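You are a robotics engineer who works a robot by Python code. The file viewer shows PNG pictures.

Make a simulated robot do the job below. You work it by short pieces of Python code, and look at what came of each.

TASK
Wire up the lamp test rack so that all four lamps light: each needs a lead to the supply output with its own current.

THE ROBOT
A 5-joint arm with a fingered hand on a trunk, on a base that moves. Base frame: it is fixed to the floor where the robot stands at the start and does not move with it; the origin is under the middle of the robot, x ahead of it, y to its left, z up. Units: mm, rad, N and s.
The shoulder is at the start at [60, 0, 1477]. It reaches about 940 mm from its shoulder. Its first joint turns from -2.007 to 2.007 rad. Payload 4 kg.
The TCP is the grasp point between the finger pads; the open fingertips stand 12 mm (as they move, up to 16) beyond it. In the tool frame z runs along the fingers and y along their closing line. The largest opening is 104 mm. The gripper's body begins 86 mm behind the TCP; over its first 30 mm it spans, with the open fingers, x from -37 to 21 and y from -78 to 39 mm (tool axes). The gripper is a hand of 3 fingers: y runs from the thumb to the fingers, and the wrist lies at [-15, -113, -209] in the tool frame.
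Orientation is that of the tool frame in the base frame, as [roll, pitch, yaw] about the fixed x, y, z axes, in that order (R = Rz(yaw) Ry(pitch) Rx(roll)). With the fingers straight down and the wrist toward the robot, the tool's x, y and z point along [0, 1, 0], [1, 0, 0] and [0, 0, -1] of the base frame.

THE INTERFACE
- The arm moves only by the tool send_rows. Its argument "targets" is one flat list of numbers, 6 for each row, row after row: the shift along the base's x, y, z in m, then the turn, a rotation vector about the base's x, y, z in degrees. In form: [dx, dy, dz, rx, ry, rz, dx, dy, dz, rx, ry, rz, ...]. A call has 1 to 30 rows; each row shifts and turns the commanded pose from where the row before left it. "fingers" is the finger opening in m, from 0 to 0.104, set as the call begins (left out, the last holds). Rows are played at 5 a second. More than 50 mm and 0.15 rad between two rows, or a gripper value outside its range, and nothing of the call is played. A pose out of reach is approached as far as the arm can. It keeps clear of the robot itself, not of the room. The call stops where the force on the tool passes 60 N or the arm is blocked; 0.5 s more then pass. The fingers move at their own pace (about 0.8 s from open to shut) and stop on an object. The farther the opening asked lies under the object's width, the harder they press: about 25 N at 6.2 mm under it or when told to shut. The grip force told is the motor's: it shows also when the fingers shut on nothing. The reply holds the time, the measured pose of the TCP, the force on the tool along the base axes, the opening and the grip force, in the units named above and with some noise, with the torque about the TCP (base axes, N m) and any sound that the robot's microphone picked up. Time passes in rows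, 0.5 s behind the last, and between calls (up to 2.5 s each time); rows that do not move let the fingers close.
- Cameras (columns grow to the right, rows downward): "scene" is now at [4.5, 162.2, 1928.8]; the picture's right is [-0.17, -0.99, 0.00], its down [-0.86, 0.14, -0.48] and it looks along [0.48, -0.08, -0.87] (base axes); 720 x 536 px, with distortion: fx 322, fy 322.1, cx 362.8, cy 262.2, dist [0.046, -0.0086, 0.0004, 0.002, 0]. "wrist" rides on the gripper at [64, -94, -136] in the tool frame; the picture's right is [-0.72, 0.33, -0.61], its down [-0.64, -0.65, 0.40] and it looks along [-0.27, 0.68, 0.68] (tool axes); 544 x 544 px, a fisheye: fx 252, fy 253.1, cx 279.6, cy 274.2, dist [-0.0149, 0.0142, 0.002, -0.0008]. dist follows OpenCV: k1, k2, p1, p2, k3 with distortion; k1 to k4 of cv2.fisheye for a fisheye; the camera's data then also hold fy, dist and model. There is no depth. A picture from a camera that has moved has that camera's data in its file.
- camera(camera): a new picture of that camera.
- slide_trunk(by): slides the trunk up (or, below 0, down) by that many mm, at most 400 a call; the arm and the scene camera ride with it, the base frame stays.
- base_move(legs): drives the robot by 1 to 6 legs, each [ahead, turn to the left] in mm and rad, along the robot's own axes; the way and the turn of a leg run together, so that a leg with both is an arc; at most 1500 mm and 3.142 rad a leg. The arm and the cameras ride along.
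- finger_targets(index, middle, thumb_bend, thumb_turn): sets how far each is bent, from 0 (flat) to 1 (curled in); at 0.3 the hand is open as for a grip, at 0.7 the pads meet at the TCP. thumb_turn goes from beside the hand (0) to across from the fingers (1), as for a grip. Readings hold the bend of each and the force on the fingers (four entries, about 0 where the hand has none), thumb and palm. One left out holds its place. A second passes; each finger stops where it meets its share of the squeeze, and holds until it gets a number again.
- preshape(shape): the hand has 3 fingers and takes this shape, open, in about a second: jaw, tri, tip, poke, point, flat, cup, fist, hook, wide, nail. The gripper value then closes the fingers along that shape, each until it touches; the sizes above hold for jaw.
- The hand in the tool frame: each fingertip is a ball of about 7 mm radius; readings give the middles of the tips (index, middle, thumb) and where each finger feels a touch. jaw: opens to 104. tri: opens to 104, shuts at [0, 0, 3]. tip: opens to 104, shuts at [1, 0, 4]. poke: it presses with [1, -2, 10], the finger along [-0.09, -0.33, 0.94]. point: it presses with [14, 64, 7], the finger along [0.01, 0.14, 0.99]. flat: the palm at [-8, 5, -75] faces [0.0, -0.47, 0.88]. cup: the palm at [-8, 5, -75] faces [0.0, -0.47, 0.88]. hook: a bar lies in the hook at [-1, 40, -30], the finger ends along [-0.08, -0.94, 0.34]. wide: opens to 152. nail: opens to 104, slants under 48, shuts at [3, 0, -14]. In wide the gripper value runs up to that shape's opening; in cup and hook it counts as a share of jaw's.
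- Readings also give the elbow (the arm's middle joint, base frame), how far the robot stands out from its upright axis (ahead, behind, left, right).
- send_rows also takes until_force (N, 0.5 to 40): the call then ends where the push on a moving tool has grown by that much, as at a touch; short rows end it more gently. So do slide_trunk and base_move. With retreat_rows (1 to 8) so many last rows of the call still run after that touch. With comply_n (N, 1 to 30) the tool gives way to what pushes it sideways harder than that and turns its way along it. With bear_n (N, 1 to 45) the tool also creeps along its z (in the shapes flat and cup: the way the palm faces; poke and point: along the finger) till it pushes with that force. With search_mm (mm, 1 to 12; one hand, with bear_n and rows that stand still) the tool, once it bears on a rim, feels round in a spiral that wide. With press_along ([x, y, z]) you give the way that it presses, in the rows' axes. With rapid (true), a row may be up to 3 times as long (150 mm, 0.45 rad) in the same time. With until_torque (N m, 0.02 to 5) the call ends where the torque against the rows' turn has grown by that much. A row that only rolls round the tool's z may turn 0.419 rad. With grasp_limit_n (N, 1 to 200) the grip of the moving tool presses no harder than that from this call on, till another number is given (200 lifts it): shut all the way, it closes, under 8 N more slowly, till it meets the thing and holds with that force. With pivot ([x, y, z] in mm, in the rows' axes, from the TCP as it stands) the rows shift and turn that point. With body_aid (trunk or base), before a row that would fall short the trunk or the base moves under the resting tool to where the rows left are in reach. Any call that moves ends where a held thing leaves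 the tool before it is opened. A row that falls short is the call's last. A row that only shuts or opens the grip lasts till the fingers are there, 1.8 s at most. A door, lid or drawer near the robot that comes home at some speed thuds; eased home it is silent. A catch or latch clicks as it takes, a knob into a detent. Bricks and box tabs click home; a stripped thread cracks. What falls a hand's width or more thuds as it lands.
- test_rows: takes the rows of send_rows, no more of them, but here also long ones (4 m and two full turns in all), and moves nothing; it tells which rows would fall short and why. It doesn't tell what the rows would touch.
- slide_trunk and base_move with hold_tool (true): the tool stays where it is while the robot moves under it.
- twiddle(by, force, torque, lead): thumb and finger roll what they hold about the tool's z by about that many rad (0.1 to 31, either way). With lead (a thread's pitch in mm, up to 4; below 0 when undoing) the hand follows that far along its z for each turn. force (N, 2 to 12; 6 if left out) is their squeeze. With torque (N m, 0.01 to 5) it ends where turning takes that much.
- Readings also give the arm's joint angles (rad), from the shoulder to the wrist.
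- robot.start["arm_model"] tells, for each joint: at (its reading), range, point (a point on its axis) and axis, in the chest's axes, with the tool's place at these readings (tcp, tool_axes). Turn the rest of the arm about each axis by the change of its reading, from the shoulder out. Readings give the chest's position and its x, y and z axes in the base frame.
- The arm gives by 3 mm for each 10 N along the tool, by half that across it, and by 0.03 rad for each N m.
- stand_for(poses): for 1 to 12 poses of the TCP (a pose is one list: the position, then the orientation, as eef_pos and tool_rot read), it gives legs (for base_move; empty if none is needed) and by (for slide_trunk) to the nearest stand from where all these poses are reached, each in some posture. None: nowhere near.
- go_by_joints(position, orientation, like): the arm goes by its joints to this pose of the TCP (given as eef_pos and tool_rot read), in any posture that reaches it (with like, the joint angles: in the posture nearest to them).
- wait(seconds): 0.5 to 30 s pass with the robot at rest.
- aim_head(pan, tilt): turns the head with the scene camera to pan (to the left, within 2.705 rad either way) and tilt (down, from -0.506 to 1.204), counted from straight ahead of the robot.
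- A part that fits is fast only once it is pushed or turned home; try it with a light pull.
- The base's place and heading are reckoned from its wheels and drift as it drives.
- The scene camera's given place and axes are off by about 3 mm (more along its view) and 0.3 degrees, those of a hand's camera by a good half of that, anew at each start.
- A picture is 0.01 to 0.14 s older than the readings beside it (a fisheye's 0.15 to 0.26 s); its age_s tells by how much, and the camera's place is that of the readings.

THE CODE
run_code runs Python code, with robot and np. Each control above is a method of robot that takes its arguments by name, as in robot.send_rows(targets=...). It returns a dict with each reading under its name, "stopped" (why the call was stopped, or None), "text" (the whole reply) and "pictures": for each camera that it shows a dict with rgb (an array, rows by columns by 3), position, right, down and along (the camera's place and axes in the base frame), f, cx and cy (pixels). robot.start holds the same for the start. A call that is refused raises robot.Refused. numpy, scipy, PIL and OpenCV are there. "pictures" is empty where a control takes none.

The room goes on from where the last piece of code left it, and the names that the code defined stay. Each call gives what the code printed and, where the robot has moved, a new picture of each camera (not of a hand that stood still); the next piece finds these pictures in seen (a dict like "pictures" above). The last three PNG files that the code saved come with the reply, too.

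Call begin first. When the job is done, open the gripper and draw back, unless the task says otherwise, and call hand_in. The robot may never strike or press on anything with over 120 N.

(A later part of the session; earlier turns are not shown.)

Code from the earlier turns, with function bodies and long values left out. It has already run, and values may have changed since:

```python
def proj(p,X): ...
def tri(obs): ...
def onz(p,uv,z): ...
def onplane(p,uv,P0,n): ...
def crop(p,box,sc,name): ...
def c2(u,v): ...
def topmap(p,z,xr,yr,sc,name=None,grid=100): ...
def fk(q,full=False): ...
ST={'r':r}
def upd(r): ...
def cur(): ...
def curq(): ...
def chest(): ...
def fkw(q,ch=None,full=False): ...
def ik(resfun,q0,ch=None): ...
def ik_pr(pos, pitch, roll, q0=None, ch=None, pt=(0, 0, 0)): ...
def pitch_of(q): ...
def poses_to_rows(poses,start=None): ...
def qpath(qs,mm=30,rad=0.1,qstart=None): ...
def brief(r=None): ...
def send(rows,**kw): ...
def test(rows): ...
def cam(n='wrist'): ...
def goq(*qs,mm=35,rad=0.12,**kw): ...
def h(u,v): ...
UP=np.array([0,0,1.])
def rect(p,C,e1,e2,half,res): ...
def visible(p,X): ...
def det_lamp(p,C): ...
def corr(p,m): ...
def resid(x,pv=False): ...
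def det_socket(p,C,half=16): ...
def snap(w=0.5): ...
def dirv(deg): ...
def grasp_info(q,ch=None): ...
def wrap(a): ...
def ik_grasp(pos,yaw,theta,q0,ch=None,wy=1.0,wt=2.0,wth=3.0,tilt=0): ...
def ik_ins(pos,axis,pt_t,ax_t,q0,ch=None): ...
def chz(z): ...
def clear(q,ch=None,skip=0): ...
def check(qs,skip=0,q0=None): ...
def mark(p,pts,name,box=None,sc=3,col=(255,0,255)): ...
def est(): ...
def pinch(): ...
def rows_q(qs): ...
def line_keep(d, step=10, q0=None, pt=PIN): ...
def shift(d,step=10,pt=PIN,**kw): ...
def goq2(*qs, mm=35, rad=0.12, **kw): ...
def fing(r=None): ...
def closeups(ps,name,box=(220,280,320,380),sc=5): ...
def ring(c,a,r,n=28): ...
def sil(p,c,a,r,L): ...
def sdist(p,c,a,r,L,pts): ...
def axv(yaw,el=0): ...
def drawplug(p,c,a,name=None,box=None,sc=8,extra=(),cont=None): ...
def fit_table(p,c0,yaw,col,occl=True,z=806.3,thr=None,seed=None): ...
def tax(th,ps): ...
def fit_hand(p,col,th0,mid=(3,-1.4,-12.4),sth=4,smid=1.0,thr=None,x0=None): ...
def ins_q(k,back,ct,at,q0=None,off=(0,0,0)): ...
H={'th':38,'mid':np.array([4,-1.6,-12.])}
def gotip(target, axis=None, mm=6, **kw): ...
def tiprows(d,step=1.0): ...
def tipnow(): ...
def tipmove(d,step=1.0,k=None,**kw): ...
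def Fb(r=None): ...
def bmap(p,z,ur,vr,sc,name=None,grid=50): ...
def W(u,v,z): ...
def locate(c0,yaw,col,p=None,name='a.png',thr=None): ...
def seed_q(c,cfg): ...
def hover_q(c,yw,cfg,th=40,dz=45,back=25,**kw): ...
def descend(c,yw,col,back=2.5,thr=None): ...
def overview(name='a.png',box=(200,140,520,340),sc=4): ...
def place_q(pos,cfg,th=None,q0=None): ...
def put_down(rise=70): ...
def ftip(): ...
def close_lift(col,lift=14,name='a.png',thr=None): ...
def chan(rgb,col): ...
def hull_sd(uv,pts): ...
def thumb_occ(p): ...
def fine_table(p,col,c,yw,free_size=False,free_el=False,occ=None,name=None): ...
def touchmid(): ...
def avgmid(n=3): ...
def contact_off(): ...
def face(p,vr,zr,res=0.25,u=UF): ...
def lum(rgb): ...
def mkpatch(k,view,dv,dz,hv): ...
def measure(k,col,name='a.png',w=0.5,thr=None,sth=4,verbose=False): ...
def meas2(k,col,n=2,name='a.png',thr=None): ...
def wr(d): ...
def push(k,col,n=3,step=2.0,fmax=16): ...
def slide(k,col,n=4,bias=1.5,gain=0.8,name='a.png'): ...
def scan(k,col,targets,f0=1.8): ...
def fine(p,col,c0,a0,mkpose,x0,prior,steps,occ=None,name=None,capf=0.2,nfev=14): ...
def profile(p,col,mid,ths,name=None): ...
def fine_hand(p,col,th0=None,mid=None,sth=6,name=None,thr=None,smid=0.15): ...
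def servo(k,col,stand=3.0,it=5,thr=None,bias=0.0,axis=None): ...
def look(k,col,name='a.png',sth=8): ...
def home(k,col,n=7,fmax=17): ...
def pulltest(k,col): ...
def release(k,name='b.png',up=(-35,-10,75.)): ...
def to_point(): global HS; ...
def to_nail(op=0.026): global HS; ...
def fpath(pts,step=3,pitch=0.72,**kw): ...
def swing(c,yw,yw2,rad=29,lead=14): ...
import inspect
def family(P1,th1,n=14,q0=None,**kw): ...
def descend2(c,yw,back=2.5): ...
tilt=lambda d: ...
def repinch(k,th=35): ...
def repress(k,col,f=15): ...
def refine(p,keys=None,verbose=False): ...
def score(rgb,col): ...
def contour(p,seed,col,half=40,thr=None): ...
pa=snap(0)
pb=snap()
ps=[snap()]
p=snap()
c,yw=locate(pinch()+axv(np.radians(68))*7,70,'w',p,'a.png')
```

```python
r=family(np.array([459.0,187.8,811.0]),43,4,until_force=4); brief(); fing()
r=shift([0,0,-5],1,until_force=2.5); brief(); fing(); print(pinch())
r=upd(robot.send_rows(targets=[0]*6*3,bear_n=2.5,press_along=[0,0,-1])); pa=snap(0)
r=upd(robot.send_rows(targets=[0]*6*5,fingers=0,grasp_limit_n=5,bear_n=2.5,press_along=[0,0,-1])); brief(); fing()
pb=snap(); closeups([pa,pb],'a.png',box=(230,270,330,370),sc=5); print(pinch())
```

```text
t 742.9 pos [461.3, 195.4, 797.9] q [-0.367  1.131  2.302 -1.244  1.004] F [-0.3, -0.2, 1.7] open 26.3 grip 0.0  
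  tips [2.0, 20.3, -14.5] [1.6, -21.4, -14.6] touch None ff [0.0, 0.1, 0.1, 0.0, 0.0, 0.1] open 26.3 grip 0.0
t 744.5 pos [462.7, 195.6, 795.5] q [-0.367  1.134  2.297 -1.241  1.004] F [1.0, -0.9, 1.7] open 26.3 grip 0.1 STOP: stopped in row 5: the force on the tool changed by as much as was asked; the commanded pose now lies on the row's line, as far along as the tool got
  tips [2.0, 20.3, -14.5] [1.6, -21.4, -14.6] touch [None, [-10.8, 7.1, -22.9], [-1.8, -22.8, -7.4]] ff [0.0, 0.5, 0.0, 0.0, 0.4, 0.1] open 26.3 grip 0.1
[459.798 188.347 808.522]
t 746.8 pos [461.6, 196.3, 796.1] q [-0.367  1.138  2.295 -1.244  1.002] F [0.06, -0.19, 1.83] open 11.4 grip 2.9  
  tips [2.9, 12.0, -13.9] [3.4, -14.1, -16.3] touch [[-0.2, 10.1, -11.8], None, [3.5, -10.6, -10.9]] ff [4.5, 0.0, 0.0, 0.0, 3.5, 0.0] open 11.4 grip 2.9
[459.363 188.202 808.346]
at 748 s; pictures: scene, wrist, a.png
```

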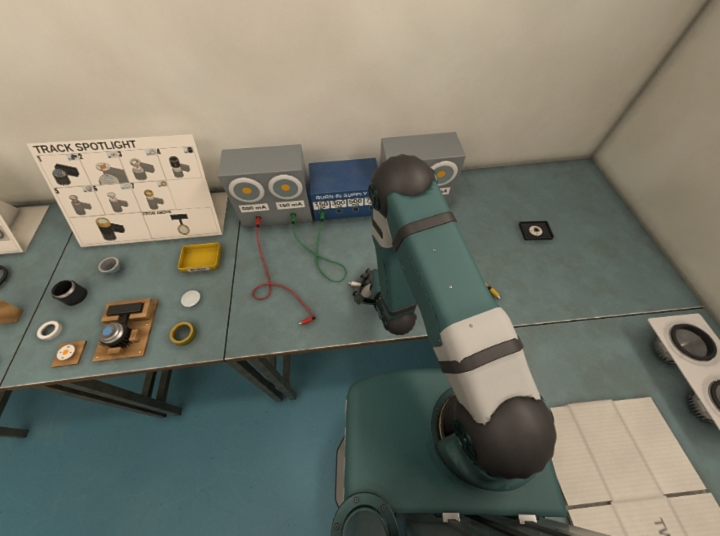

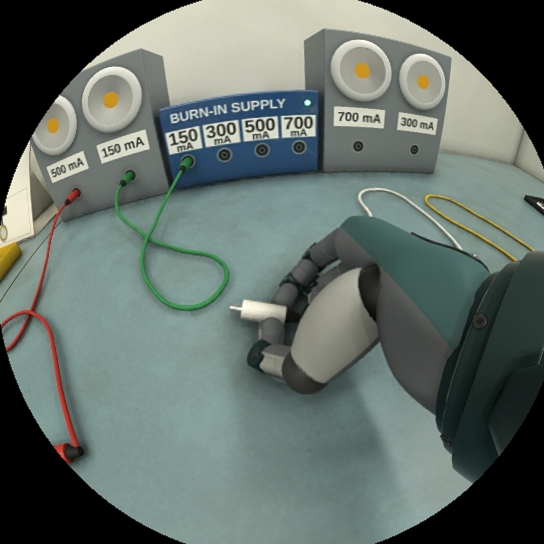

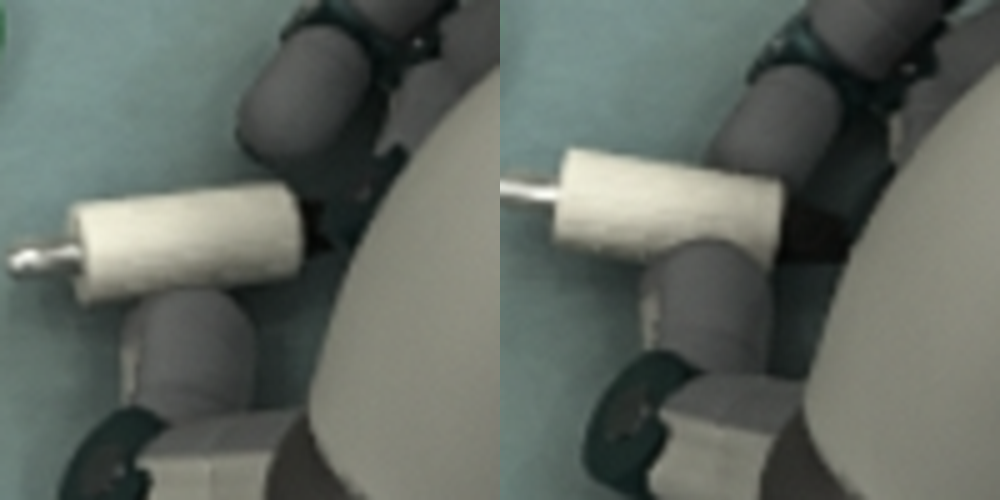

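```python
r=upd(robot.send_rows(targets=[0,0,0.0008,0,0,0]+[0]*12,fingers=0.0165)); fing(); pa=snap()
r=shift(axv(np.radians(70))*6,1.5); fing(); pb=snap()
r=upd(robot.send_rows(targets=[0]*6*2,bear_n=2.0,press_along=[0,0,-1]))
r=upd(robot.send_rows(targets=[0]*6*5,fingers=0,grasp_limit_n=5,bear_n=2.0,press_along=[0,0,-1])); brief(); fing()
pc=snap(); closeups([pa,pb,pc],'a.png',box=(220,270,330,370),sc=4); print(pinch())
```

```text
tips [3.8, 13.9, -14.4] [3.2, -16.6, -15.3] touch [None, None, [0.8, -19.4, -8.7]] ff [0.2, 0.0, 0.1, 0.0, 0.6, 0.1] open 16.7 grip 0.1
  tips [3.8, 13.9, -14.4] [3.2, -16.6, -15.3] touch None ff [0.1, 0.0, 0.0, 0.0, 0.1, 0.0] open 17.0 grip 0.0
t 753.2 pos [465.1, 200.0, 795.9] q [-0.374  1.136  2.285 -1.232  1.007] F [0.11, -0.03, 2.36] open 10.3 grip 3.6  
  tips [3.4, 11.5, -14.0] [3.1, -13.9, -14.9] touch [[-0.1, 8.9, -12.1], None, [5.0, -10.0, -10.1]] ff [5.5, 0.0, 0.0, 0.0, 3.9, 0.0] open 10.3 grip 3.6
[461.801 192.263 807.997]
at 754 s; pictures: scene, wrist, a.png
```

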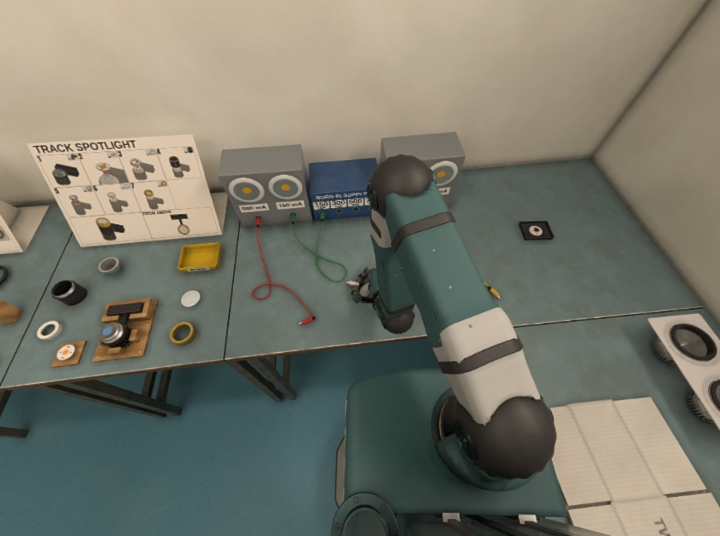

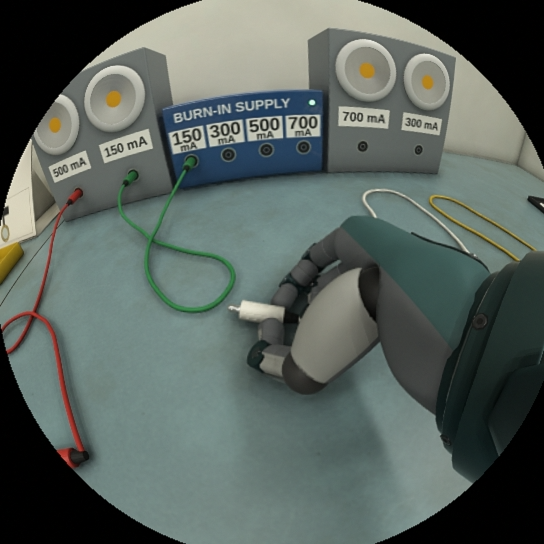

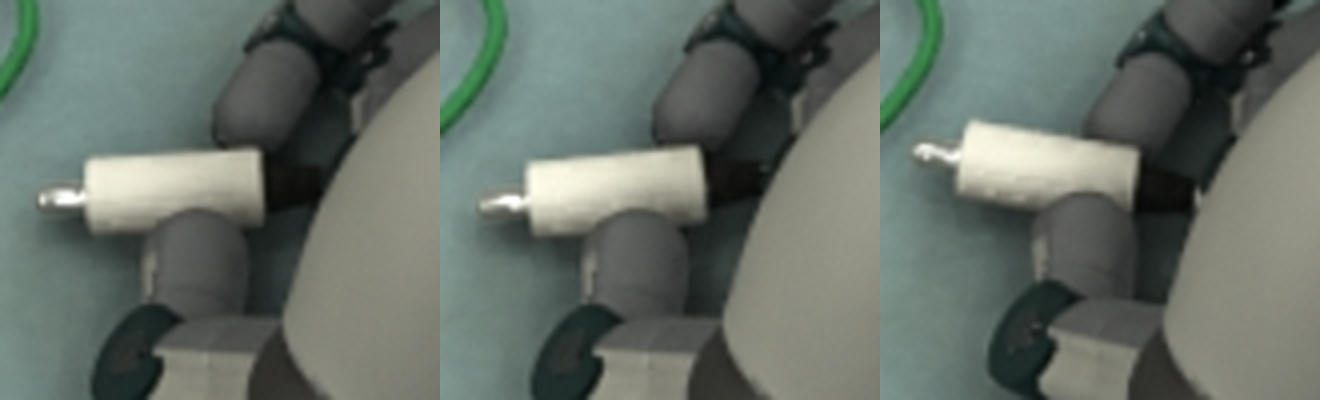

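```python
r=upd(robot.send_rows(targets=[0]*6*3,fingers=0,grasp_limit_n=7)); r=shift([0,0,4],2); fing(); ps=[snap()]
r=family(np.array([425,235,812.5]),44,10,until_force=6); brief(); fing(); ps.append(snap())
r=family(np.array([440,290,812.0]),46,10,until_force=6); brief(); fing(); ps.append(snap())
closeups(ps,'b.png',box=(220,270,330,370),sc=4); print(grasp_info(curq())); s_=overview('c.png')
```

```text
tips [3.3, 10.4, -14.0] [3.1, -13.9, -14.9] touch [[1.8, 6.1, -13.2], None, [4.0, -7.4, -13.5]] ff [3.6, 0.1, 0.0, 0.0, 3.5, 0.1] open 8.0 grip 3.2
t 759.0 pos [426.3, 242.9, 800.0] q [-0.499  1.131  2.325 -1.271  1.011] F [-0.4, -0.3, -0.1] open 8.0 grip 3.2  
  tips [3.3, 10.4, -14.0] [3.1, -13.9, -14.9] touch [[2.5, 5.2, -14.3], None, [2.9, -8.6, -13.0]] ff [3.4, 0.0, 0.0, 0.0, 3.4, 0.0] open 8.0 grip 3.2
t 762.6 pos [440.1, 297.2, 800.6] q [-0.583  1.127  2.217 -1.18   1.044] F [0.2, 0.4, 0.1] open 8.0 grip 3.2  
  tips [3.3, 10.4, -14.0] [3.1, -13.9, -14.9] touch [[1.6, 4.5, -14.4], None, [3.3, -7.9, -13.1]] ff [3.5, 0.0, 0.0, 0.0, 3.2, 0.0] open 8.0 grip 3.2
{'yaw': np.float64(79.74858056692477), 'theta': np.float64(45.852798115154904), 'ytilt': np.float64(-0.11471609459558287)}
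at 763 s; pictures: scene, wrist, b.png, c.png
```

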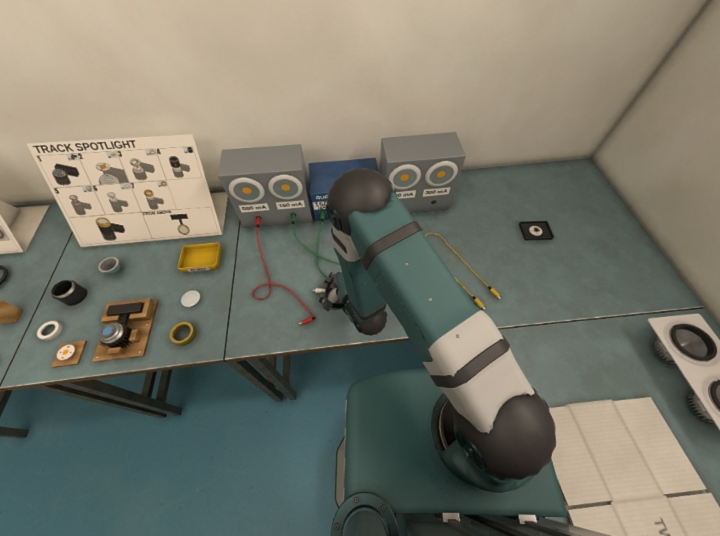

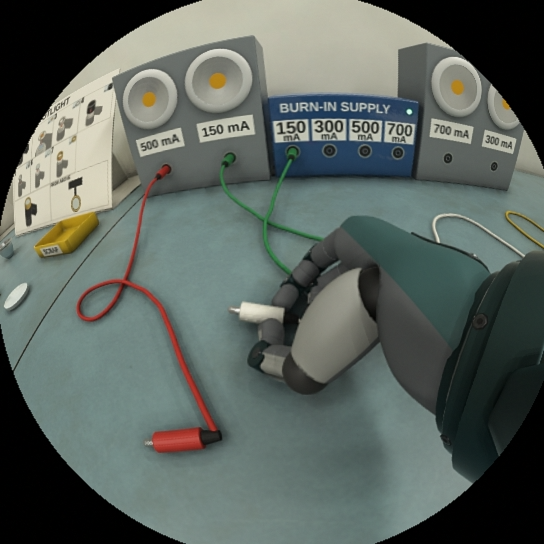

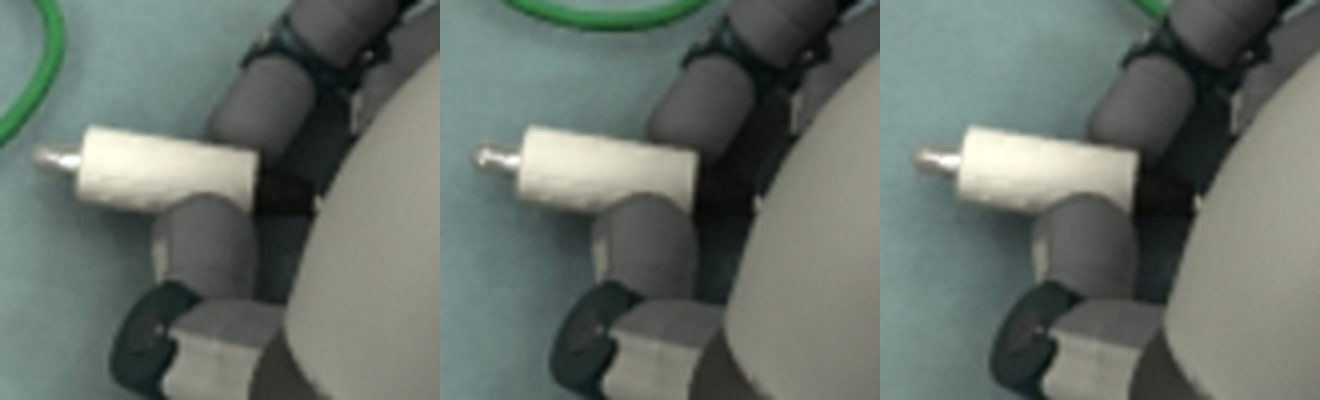

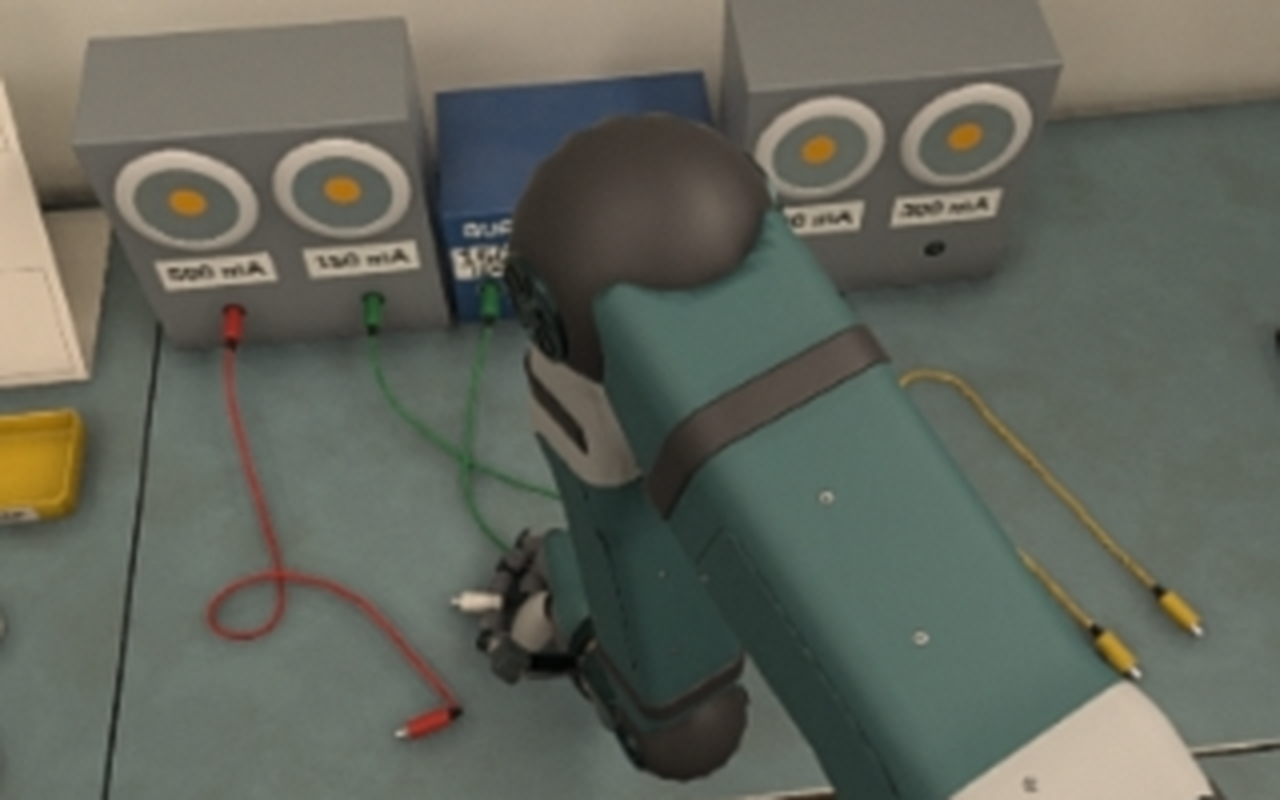

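```python
r=shift([0,0,-5],1,until_force=2.0); brief(); print(pinch())
r=upd(robot.send_rows(targets=[0,0,0.0008,0,0,0]+[0]*12,fingers=0.024)); fing(); pa=snap()
r=shift([0,0,16],3); pb=snap()
r=shift(-axv(np.radians(80))*12-dirv(-10)*10+UP*6,5); p=snap()
closeups([pa,pb,p],'b.png',box=(200,270,330,370),sc=4)
c,yw=locate(np.array([441,299,806.3]),85,'W',p,'a.png')
```

```text
t 765.2 pos [441.0, 298.0, 797.0] q [-0.583  1.14   2.203 -1.18   1.044] F [-0.4, 0.4, 1.8] open 8.0 grip 3.2 STOP: stopped in row 5: the force on the tool changed by as much as was asked; the commanded pose now lies on the row's line, as far along as the tool got
[439.825 289.604 808.975]
  tips [2.5, 19.8, -13.2] [2.3, -20.7, -15.6] touch None ff [0.0, 0.0, 0.0, 0.1, 0.1, 0.1] open 25.3 grip 0.1
plug [430.2   292.511 806.3  ] bench [462.028 239.092 806.3  ] yaw 183.8
at 771 s; pictures: scene, wrist, b.png, a.png
```

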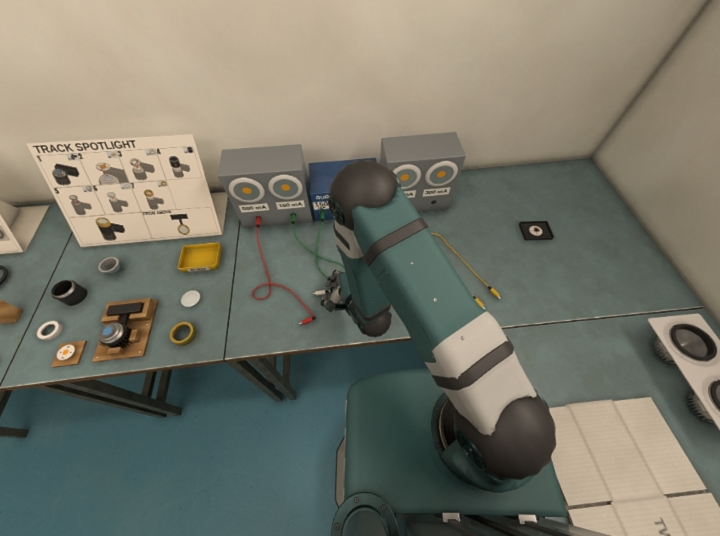

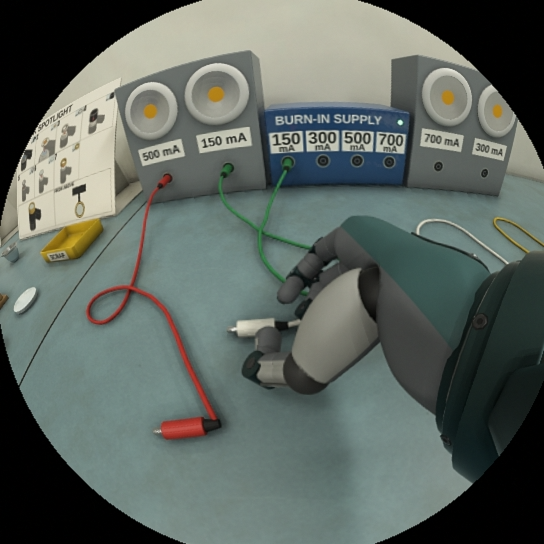

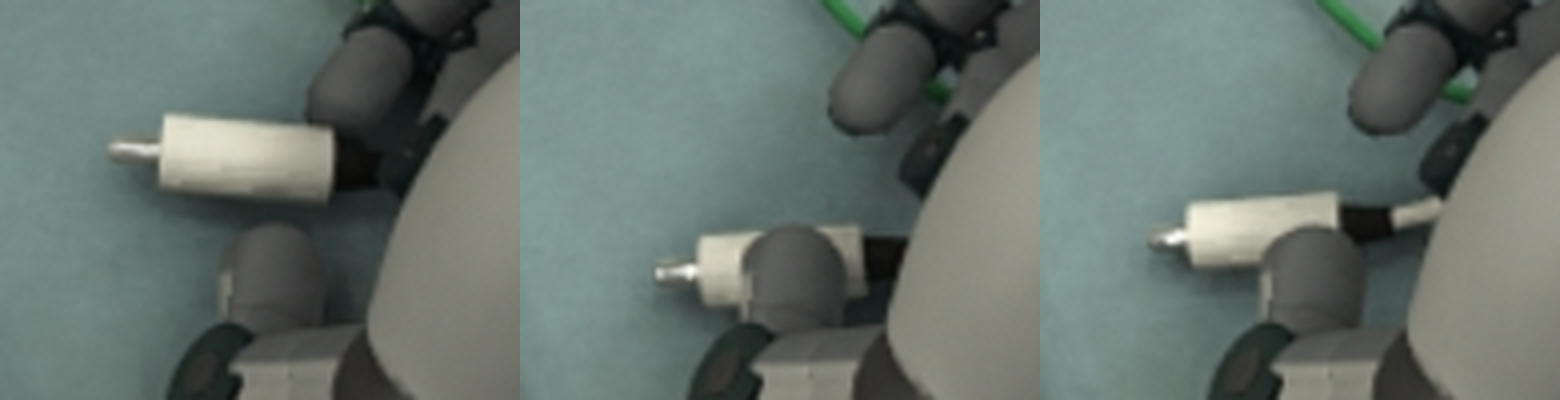

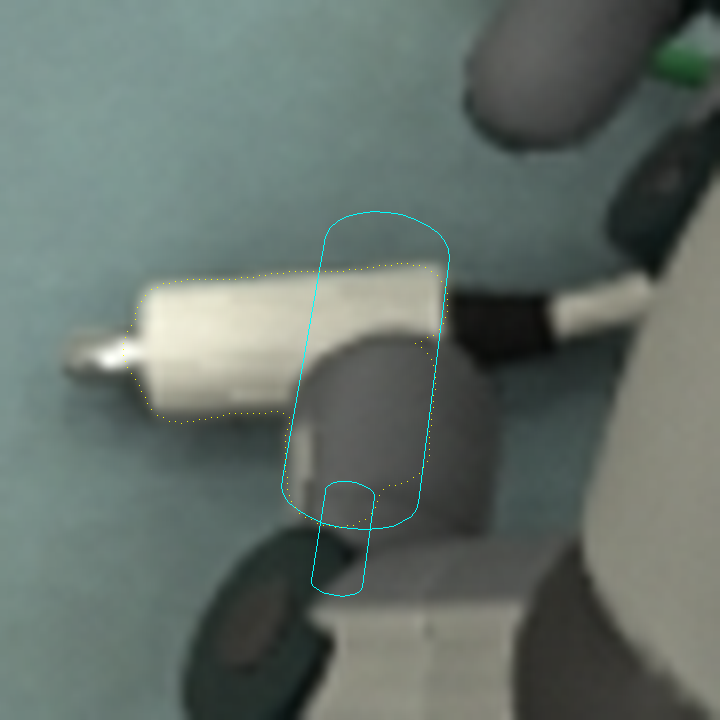

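```python
c,yw=locate(np.array([441,299,806.3]),88,'w',pa,'b.png',thr=0.42)
c,yw=locate(c,yw,'w',p,'a.png',thr=0.42); print(grasp_info(curq()))
```

```text
plug [443.792 302.725 806.3  ] bench [476.741 247.611 806.3  ] yaw 85.7
plug [444.153 302.614 806.3  ] bench [477.087 247.458 806.3  ] yaw 82.9
{'yaw': np.float64(79.58317797576056), 'theta': np.float64(45.78393353674855), 'ytilt': np.float64(-0.049059561830076086)}
at 771 s; pictures: b.png, a.png
```

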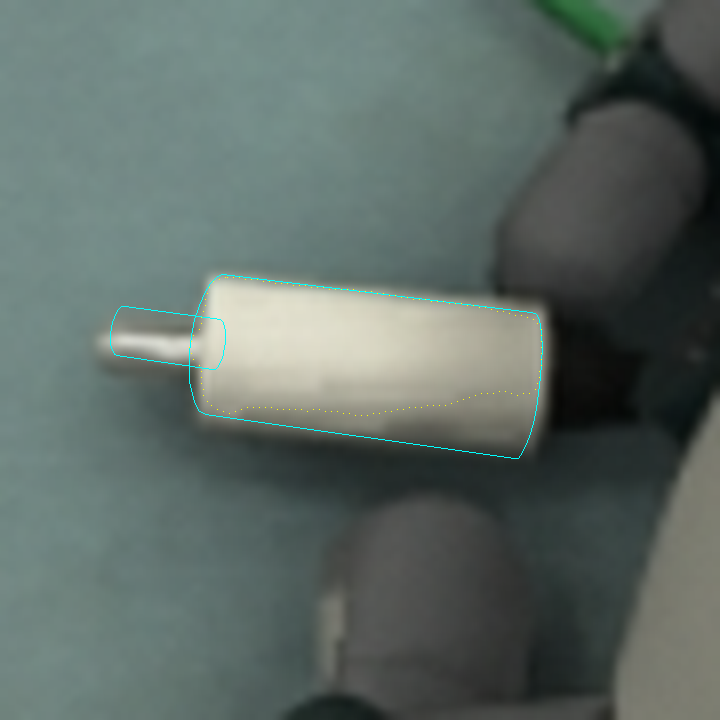

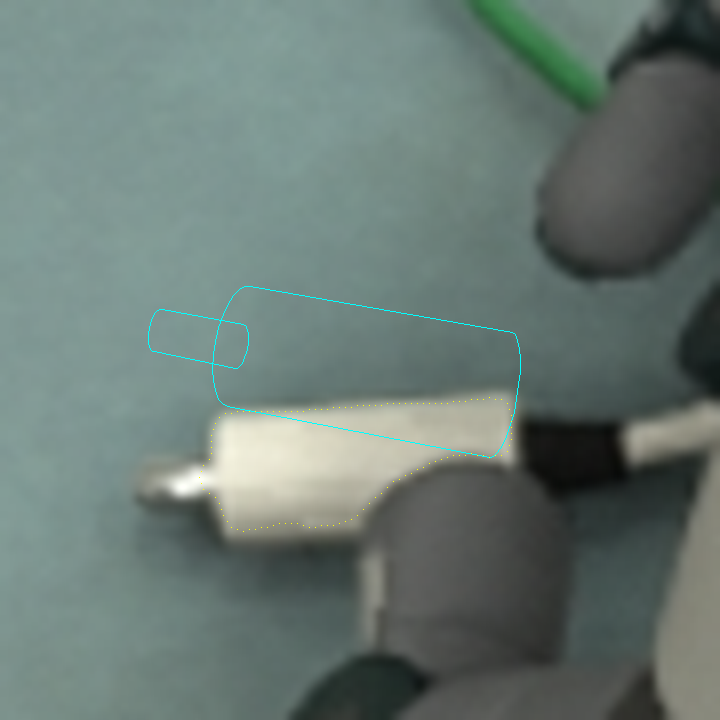

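```python
c,yw=locate(np.array([433,301,806.3]),100,'w',p,'b.png',thr=0.42)
upd(robot.send_rows(targets=[0]*12,fingers=0.019)); print(ST['r']['bend'],ST['r']['fingertips'])
q=hover_q(c,yw,1,th=37,dz=24,back=22,wth=8); check([q]); goq2(q,mm=8)
p=snap(); c,yw=locate(c,yw,'w',p,'a.png',thr=0.42)
```

```text
plug [432.222 300.358 806.3  ] bench [464.972 246.642 806.3  ] yaw 99.6
[0.72, 0.93, 0.5, 1.0] [[2.7, 15.8, -13.0], [-8.4, -4.4, -46.7], [2.3, -16.5, -15.0]]
grasp q [-0.569  1.     2.275 -1.014  0.891] {'yaw': 84.2, 'theta': 36.8, 'ytilt': 0.2}
clear bench 19 (5) rack 220 (2)
plug [432.716 300.51  806.3  ] bench [465.481 246.733 806.3  ] yaw 99.5
at 774 s; pictures: scene, wrist, b.png, a.png
```

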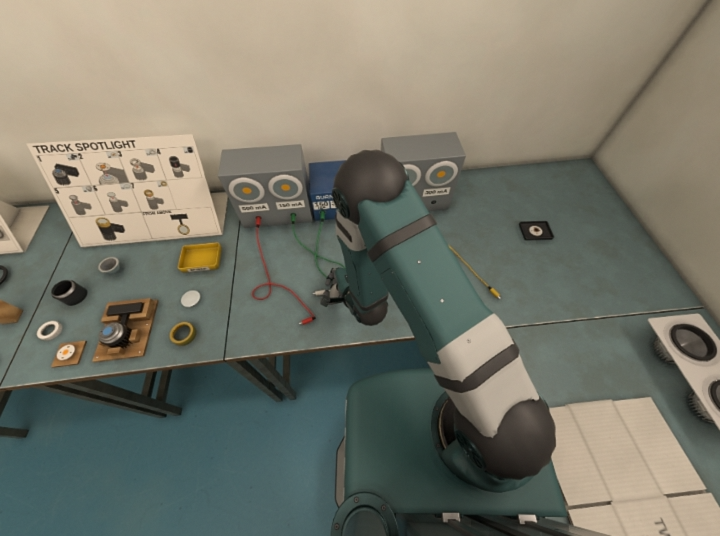

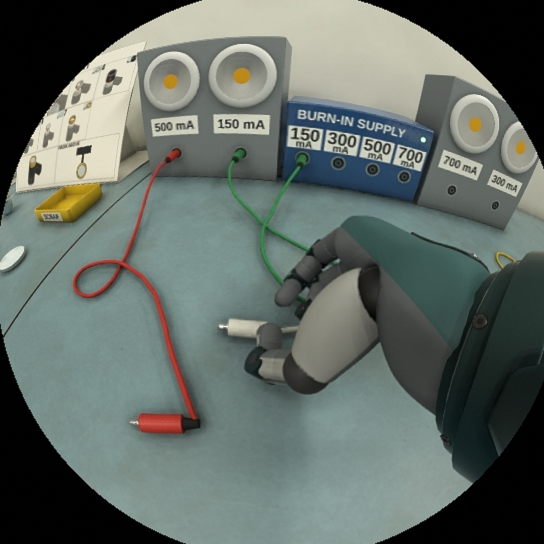

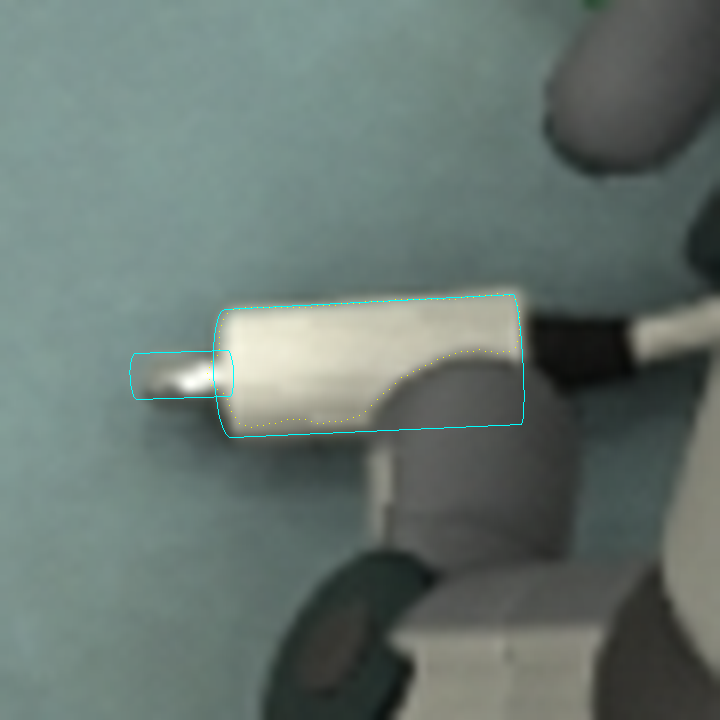

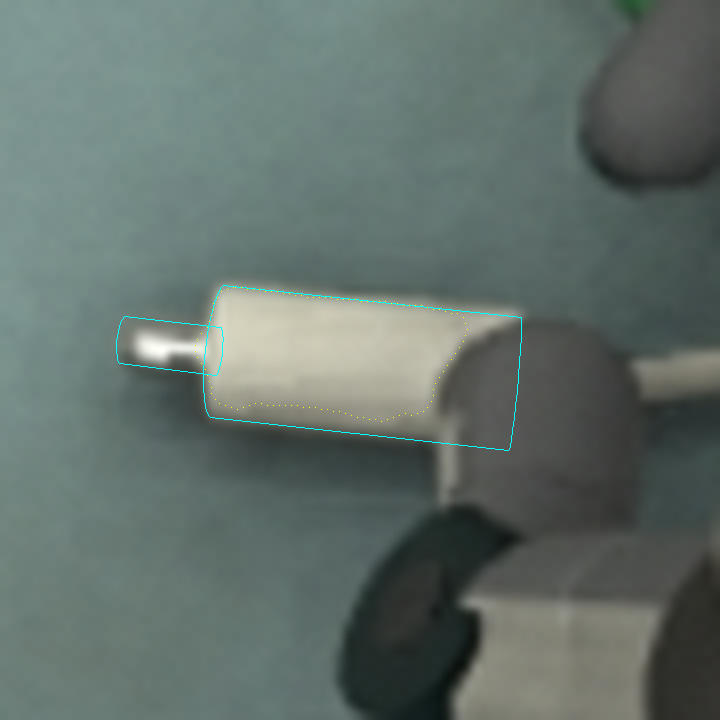

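```python
upd(robot.send_rows(targets=[0]*12,fingers=0.023))
c=np.array([432.5,300.4,806.3]); descend2(c,yw,back=0.5)
r=upd(robot.send_rows(targets=[0]*6*2,bear_n=2.0,press_along=[0,0,-1])); pa=snap(0)
r=upd(robot.send_rows(targets=[0]*6*5,fingers=0,grasp_limit_n=5,bear_n=2.0,press_along=[0,0,-1])); brief(); fing()
pb=snap(); closeups([pa,pb],'a.png',box=(220,270,330,370),sc=5); print(pinch())
```

```text
corr [-0.27   0.394  0.   ] {'yaw': np.float64(85.51934926359549), 'theta': np.float64(37.95204941589923), 'ytilt': np.float64(-0.2986729071681565)}
t 778.4 pos [432.7, 305.2, 798.4] q [-0.607  1.063  2.211 -1.018  0.915] F [1.1, -1.5, 1.6] open 21.8 grip 0.0 STOP: stopped in row 6: the force on the tool changed by as much as was asked; the commanded pose now lies on the row's line, as far along as the tool got
  tips [3.7, 19.1, -12.7] [2.0, -19.3, -14.8] touch [None, [-12.4, 5.6, -24.2], None] ff [0.0, 1.7, 0.1, 0.1, 0.0, 0.0] open 21.8 grip 0.0
pinch [432.879 298.602 811.739]
t 782.6 pos [433.9, 304.9, 794.1] q [-0.607  1.075  2.203 -1.021  0.916] F [-0.23, 0.64, 1.94] open 8.8 grip 3.6  
  tips [2.8, 9.4, -14.1] [3.6, -14.5, -15.4] touch [[2.0, 6.8, -13.4], None, [4.4, -7.9, -11.9]] ff [5.1, 0.1, 0.1, 0.0, 4.9, 0.0] open 8.8 grip 3.6
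[433.41  298.427 807.665]
at 783 s; pictures: scene, wrist, a.png
```

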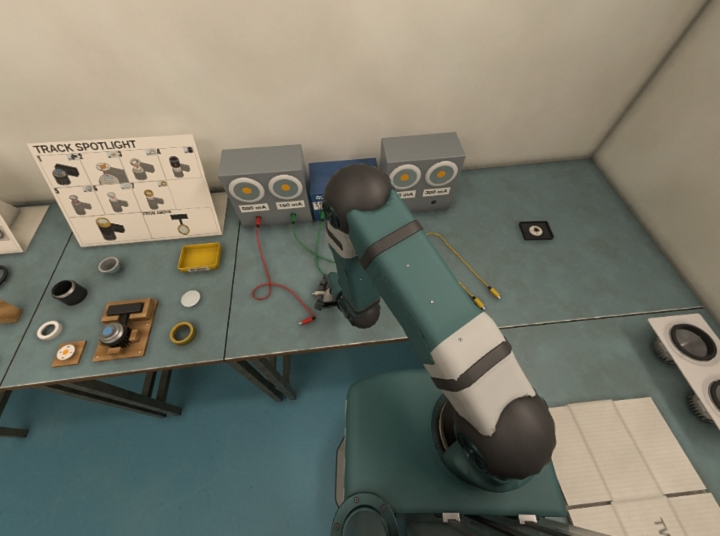

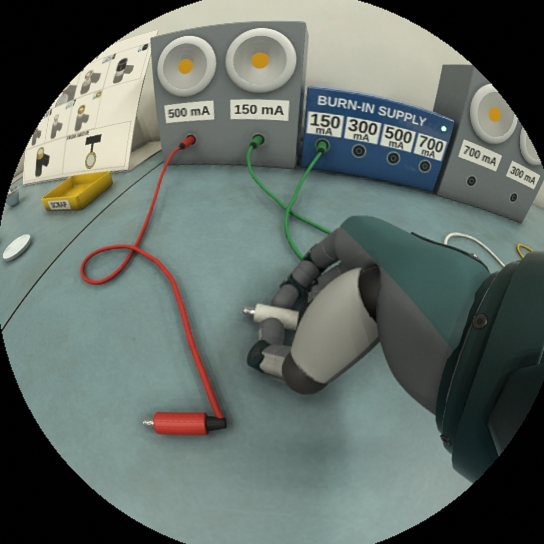

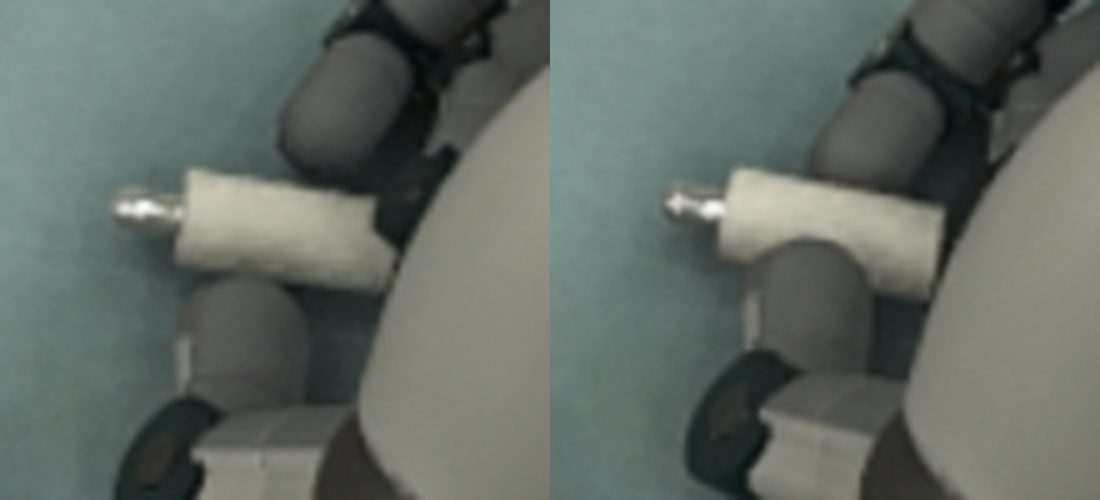

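```python
r=shift([0,0,14],4); fing()
for g in (12,22): r=upd(robot.send_rows(targets=[0]*6*4,fingers=0,grasp_limit_n=g))
r=shift([0,0,40],10); brief(); fing(); print(avgmid()); p=snap(); H['th']=35
ct,at,an,e=fine_hand(p,'w',sth=8,name='b.png'); print(ct,an,e,H['scale']); drawplug(p,p['tcp']+p['R']@ct,p['R']@at,'a.png')
o=profile(p,'w',H['mid'],range(22,48,3))
```

```text
tips [2.8, 9.4, -12.7] [3.6, -14.5, -15.4] touch [[2.5, 5.6, -12.2], None, [3.6, -7.8, -12.4]] ff [3.2, 0.1, 0.1, 0.0, 3.0, 0.1] open 7.5 grip 2.5
t 787.7 pos [433.2, 304.9, 847.2] q [-0.609  0.901  2.302 -0.946  0.916] F [-1.6, -0.6, 0.2] open 5.3 grip 12.0  
  tips [3.3, 9.0, -12.4] [2.0, -12.3, -15.2] touch [[1.4, 5.1, -11.9], None, [2.9, -8.1, -13.2]] ff [9.3, 0.0, 0.1, 0.0, 9.5, 0.0] open 5.3 grip 12.0
[  3.467  -1.75  -12.117]
[  2.44   -3.771 -11.179] [19.505 14.43 ] 149.60962901947565 0.965754519520301
 th 22 psi 12.7 scale 0.964 cost 191.1
 th 25 psi 9.3 scale 1.019 cost 241.5
 th 28 psi 5.6 scale 1.014 cost 241.7
 th 31 psi 25.0 scale 0.956 cost 226.8
 th 34 psi 29.8 scale 0.945 cost 186.8
 th 37 psi 32.4 scale 0.960 cost 156.9
 th 40 psi 33.4 scale 0.959 cost 125.7
 th 43 psi 35.9 scale 0.963 cost 114.1
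 th 46 psi 37.0 scale 0.969 cost 96.3
at 790 s; pictures: scene, wrist, b.png, a.png
```

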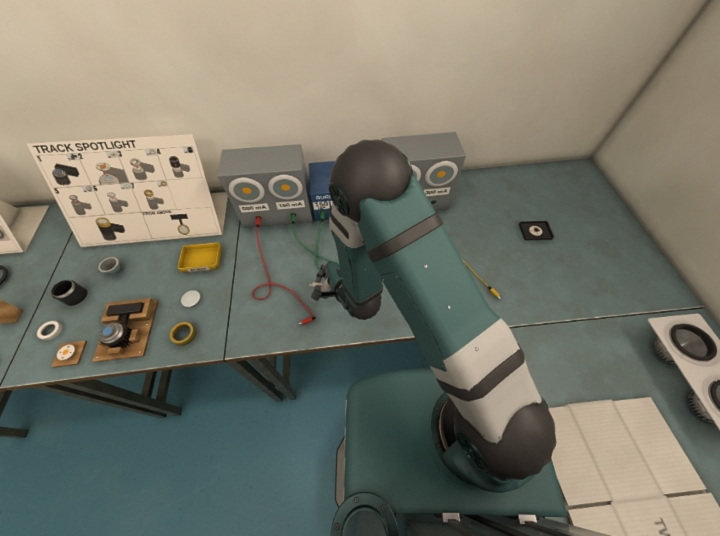

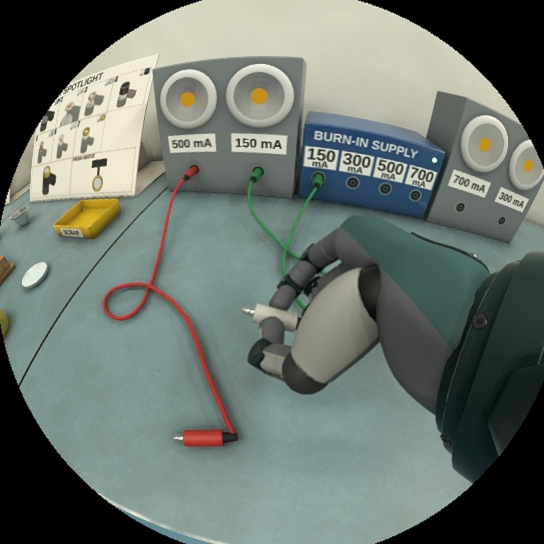

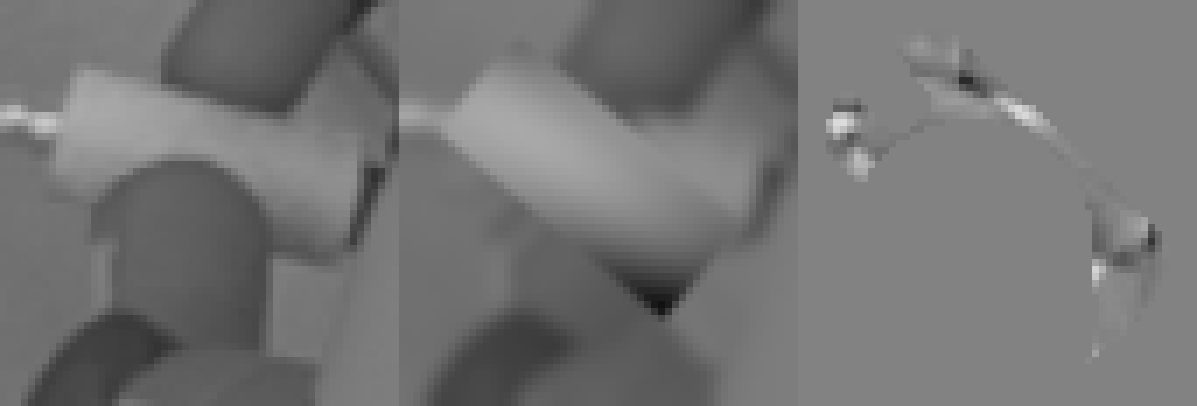

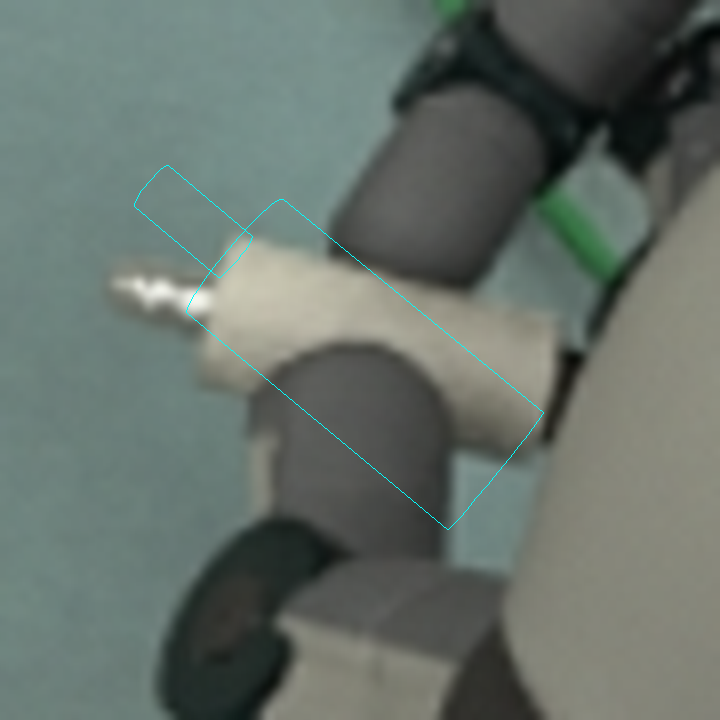

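```python
_chan=chan
def chan(rgb,col):
    if col=='c':
        a=rgb.astype(np.float32); return a[...,0]-a[...,2]+30
    return _chan(rgb,col)
_fit_hand=fit_hand
def fit_hand(p,col,th0,mid=(3,-1.4,-12.4),sth=4,smid=1.0,thr=None,x0=None):
    if col in 'wc': return H['ct0'].copy(),tax(*np.radians(H['an0'])),np.array(H['an0'],float),None
    return _fit_hand(p,col,th0,mid=mid,sth=sth,smid=smid,thr=thr,x0=x0)
H['ct0']=np.array([3.0,-2.0,-12.0]); H['an0']=np.array([33,-3.]); H['th']=33
for i in range(2):
    ct,at,an,e=fine_hand(p,'w',sth=8,name='b.png'); print(ct,an,e,H['scale']); H['ct0']=ct; H['an0']=an
drawplug(p,p['tcp']+p['R']@ct,p['R']@at,'a.png')
print(fine_hand(p,'c',sth=8,name='c.png'),H['scale'])
o=profile(p,'w',H['mid'],range(22,48,3)); o=profile(p,'c',H['mid'],range(22,48,3))
```

```text
[  2.336  -2.635 -11.929] [ 26.872 -10.446] 174.76778346412874 0.9982943805405894
[  1.528  -2.751 -12.733] [38.71  -2.749] 255.48540409394846 1.0151159386593356
(array([  1.515,  -2.682, -12.678]), array([ 0.798, -0.062,  0.6  ]), array([36.934, -3.572]), np.float64(132.47727448164335)) 1.0392008363797967
 th 22 psi -13.5 scale 1.021 cost 374.6
 th 25 psi -11.4 scale 1.001 cost 363.9
 th 28 psi -9.4 scale 0.989 cost 378.0
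 th 31 psi -7.3 scale 0.986 cost 385.8
 th 34 psi -5.2 scale 0.987 cost 398.2
 th 37 psi -1.4 scale 1.023 cost 306.3
 th 40 psi -1.4 scale 1.022 cost 268.9
 th 43 psi -1.5 scale 1.024 cost 306.1
 th 46 psi -1.5 scale 1.024 cost 384.1
 th 22 psi -13.7 scale 0.996 cost 150.6
 th 25 psi -11.8 scale 0.989 cost 126.8
 th 28 psi -10.0 scale 0.982 cost 120.3
 th 31 psi -7.9 scale 0.984 cost 125.0
 th 34 psi -5.7 scale 0.980 cost 131.7
 th 37 psi -3.6 scale 1.039 cost 125.2
 th 40 psi -3.3 scale 1.036 cost 186.5
 th 43 psi -3.3 scale 1.036 cost 264.1
 th 46 psi -3.4 scale 1.036 cost 346.6
at 790 s; pictures: b.png, a.png, c.png
```

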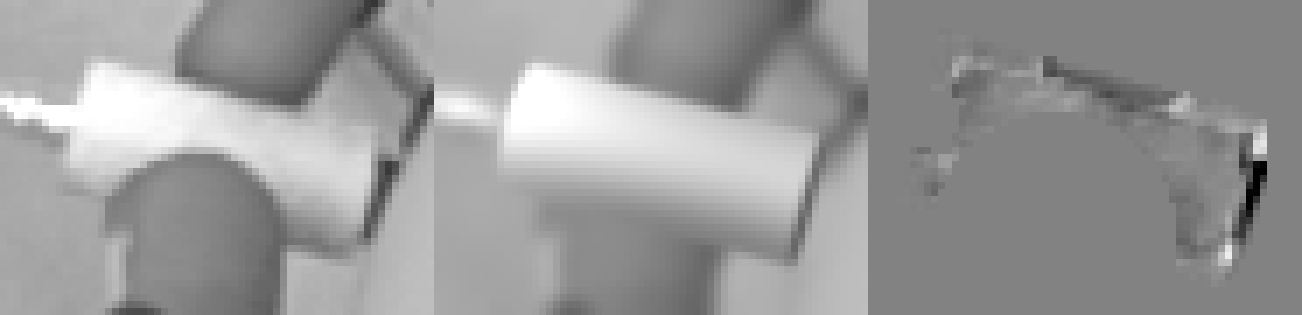

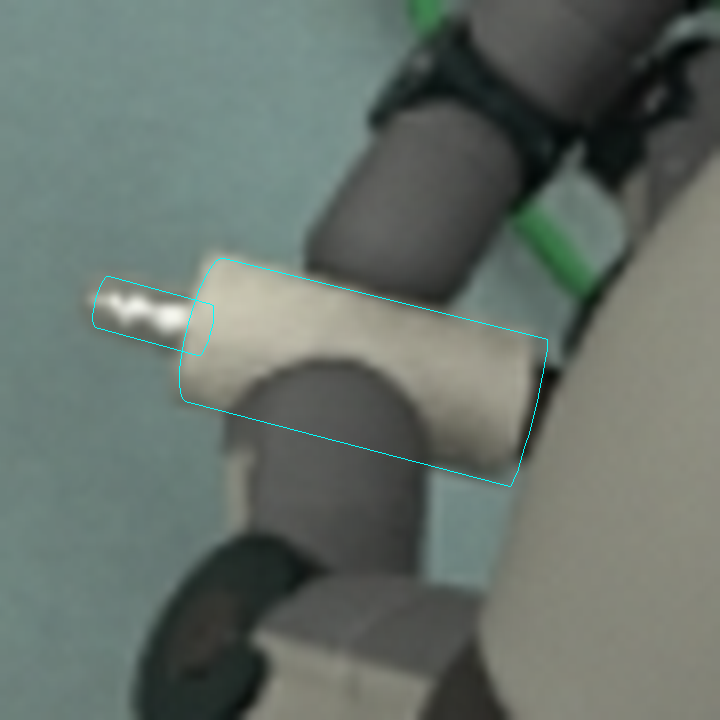

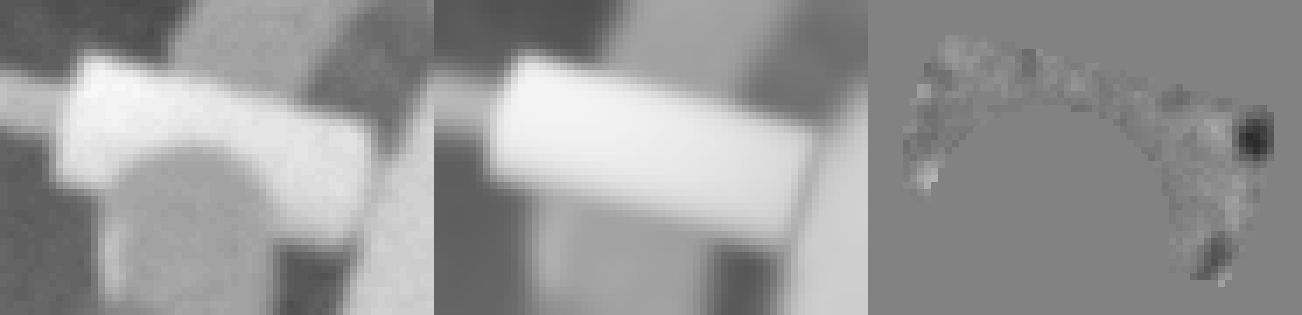

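```python
src=inspect.getsource(fine).replace("s0=0.45 if col=='w' else 1.25","s0=S0.get(col,1.25)")
S0={'w':0.45,'c':0.9}; FINE_SRC=src; exec(src)
_thumb_occ=thumb_occ
for s0 in (0.6,0.8,1.0,1.25):
    S0['c']=s0; H['ct0']=np.array([1.9,-2.7,-12.4]); H['an0']=np.array([34,-5.]); H['th']=35
    print(s0,fine_hand(p,'c',sth=3),H['scale'])
k='S300'; H['k']=k
ct=np.array([1.9,-2.7,-12.4]); at=tax(np.radians(35),np.radians(-5)); H.update(ct=ct,at=at)
qi=ins_q(k,-9,ct,at,np.array([-0.35,1.1,1.5,0,2.3])); print(qi,clear(qi,skip=2))
q5=ins_q(k,55,ct,at,qi,off=(0,0,25)); print(q5); check([q5])
```

```text
0.6 (array([  1.593,  -2.634, -12.661]), array([ 0.803, -0.069,  0.592]), array([36.391, -3.953]), np.float64(108.28786649853913)) 1.0391260736143386
0.8 (array([  1.578,  -2.615, -12.638]), array([ 0.803, -0.068,  0.592]), array([36.406, -3.922]), np.float64(101.57310976550488)) 1.038979415522189
1.0 (array([  1.624,  -2.627, -12.596]), array([ 0.803, -0.068,  0.593]), array([36.435, -3.884]), np.float64(98.1989144254776)) 1.032935204168341
1.25 (array([  1.644,  -2.673, -12.583]), array([ 0.802, -0.066,  0.593]), array([36.49 , -3.791]), np.float64(104.32691567913773)) 1.0290049193633657
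[-0.36   1.111  1.39   0.212  2.303] ((np.float64(13.233044172303153), '2'), (np.float64(-0.11580514668378328), '5'))
[-0.386  0.935  1.7    0.075  2.332]
clear bench 31 (2) rack 64 (5)
at 790 s; pictures: none, as the robot has not moved
```

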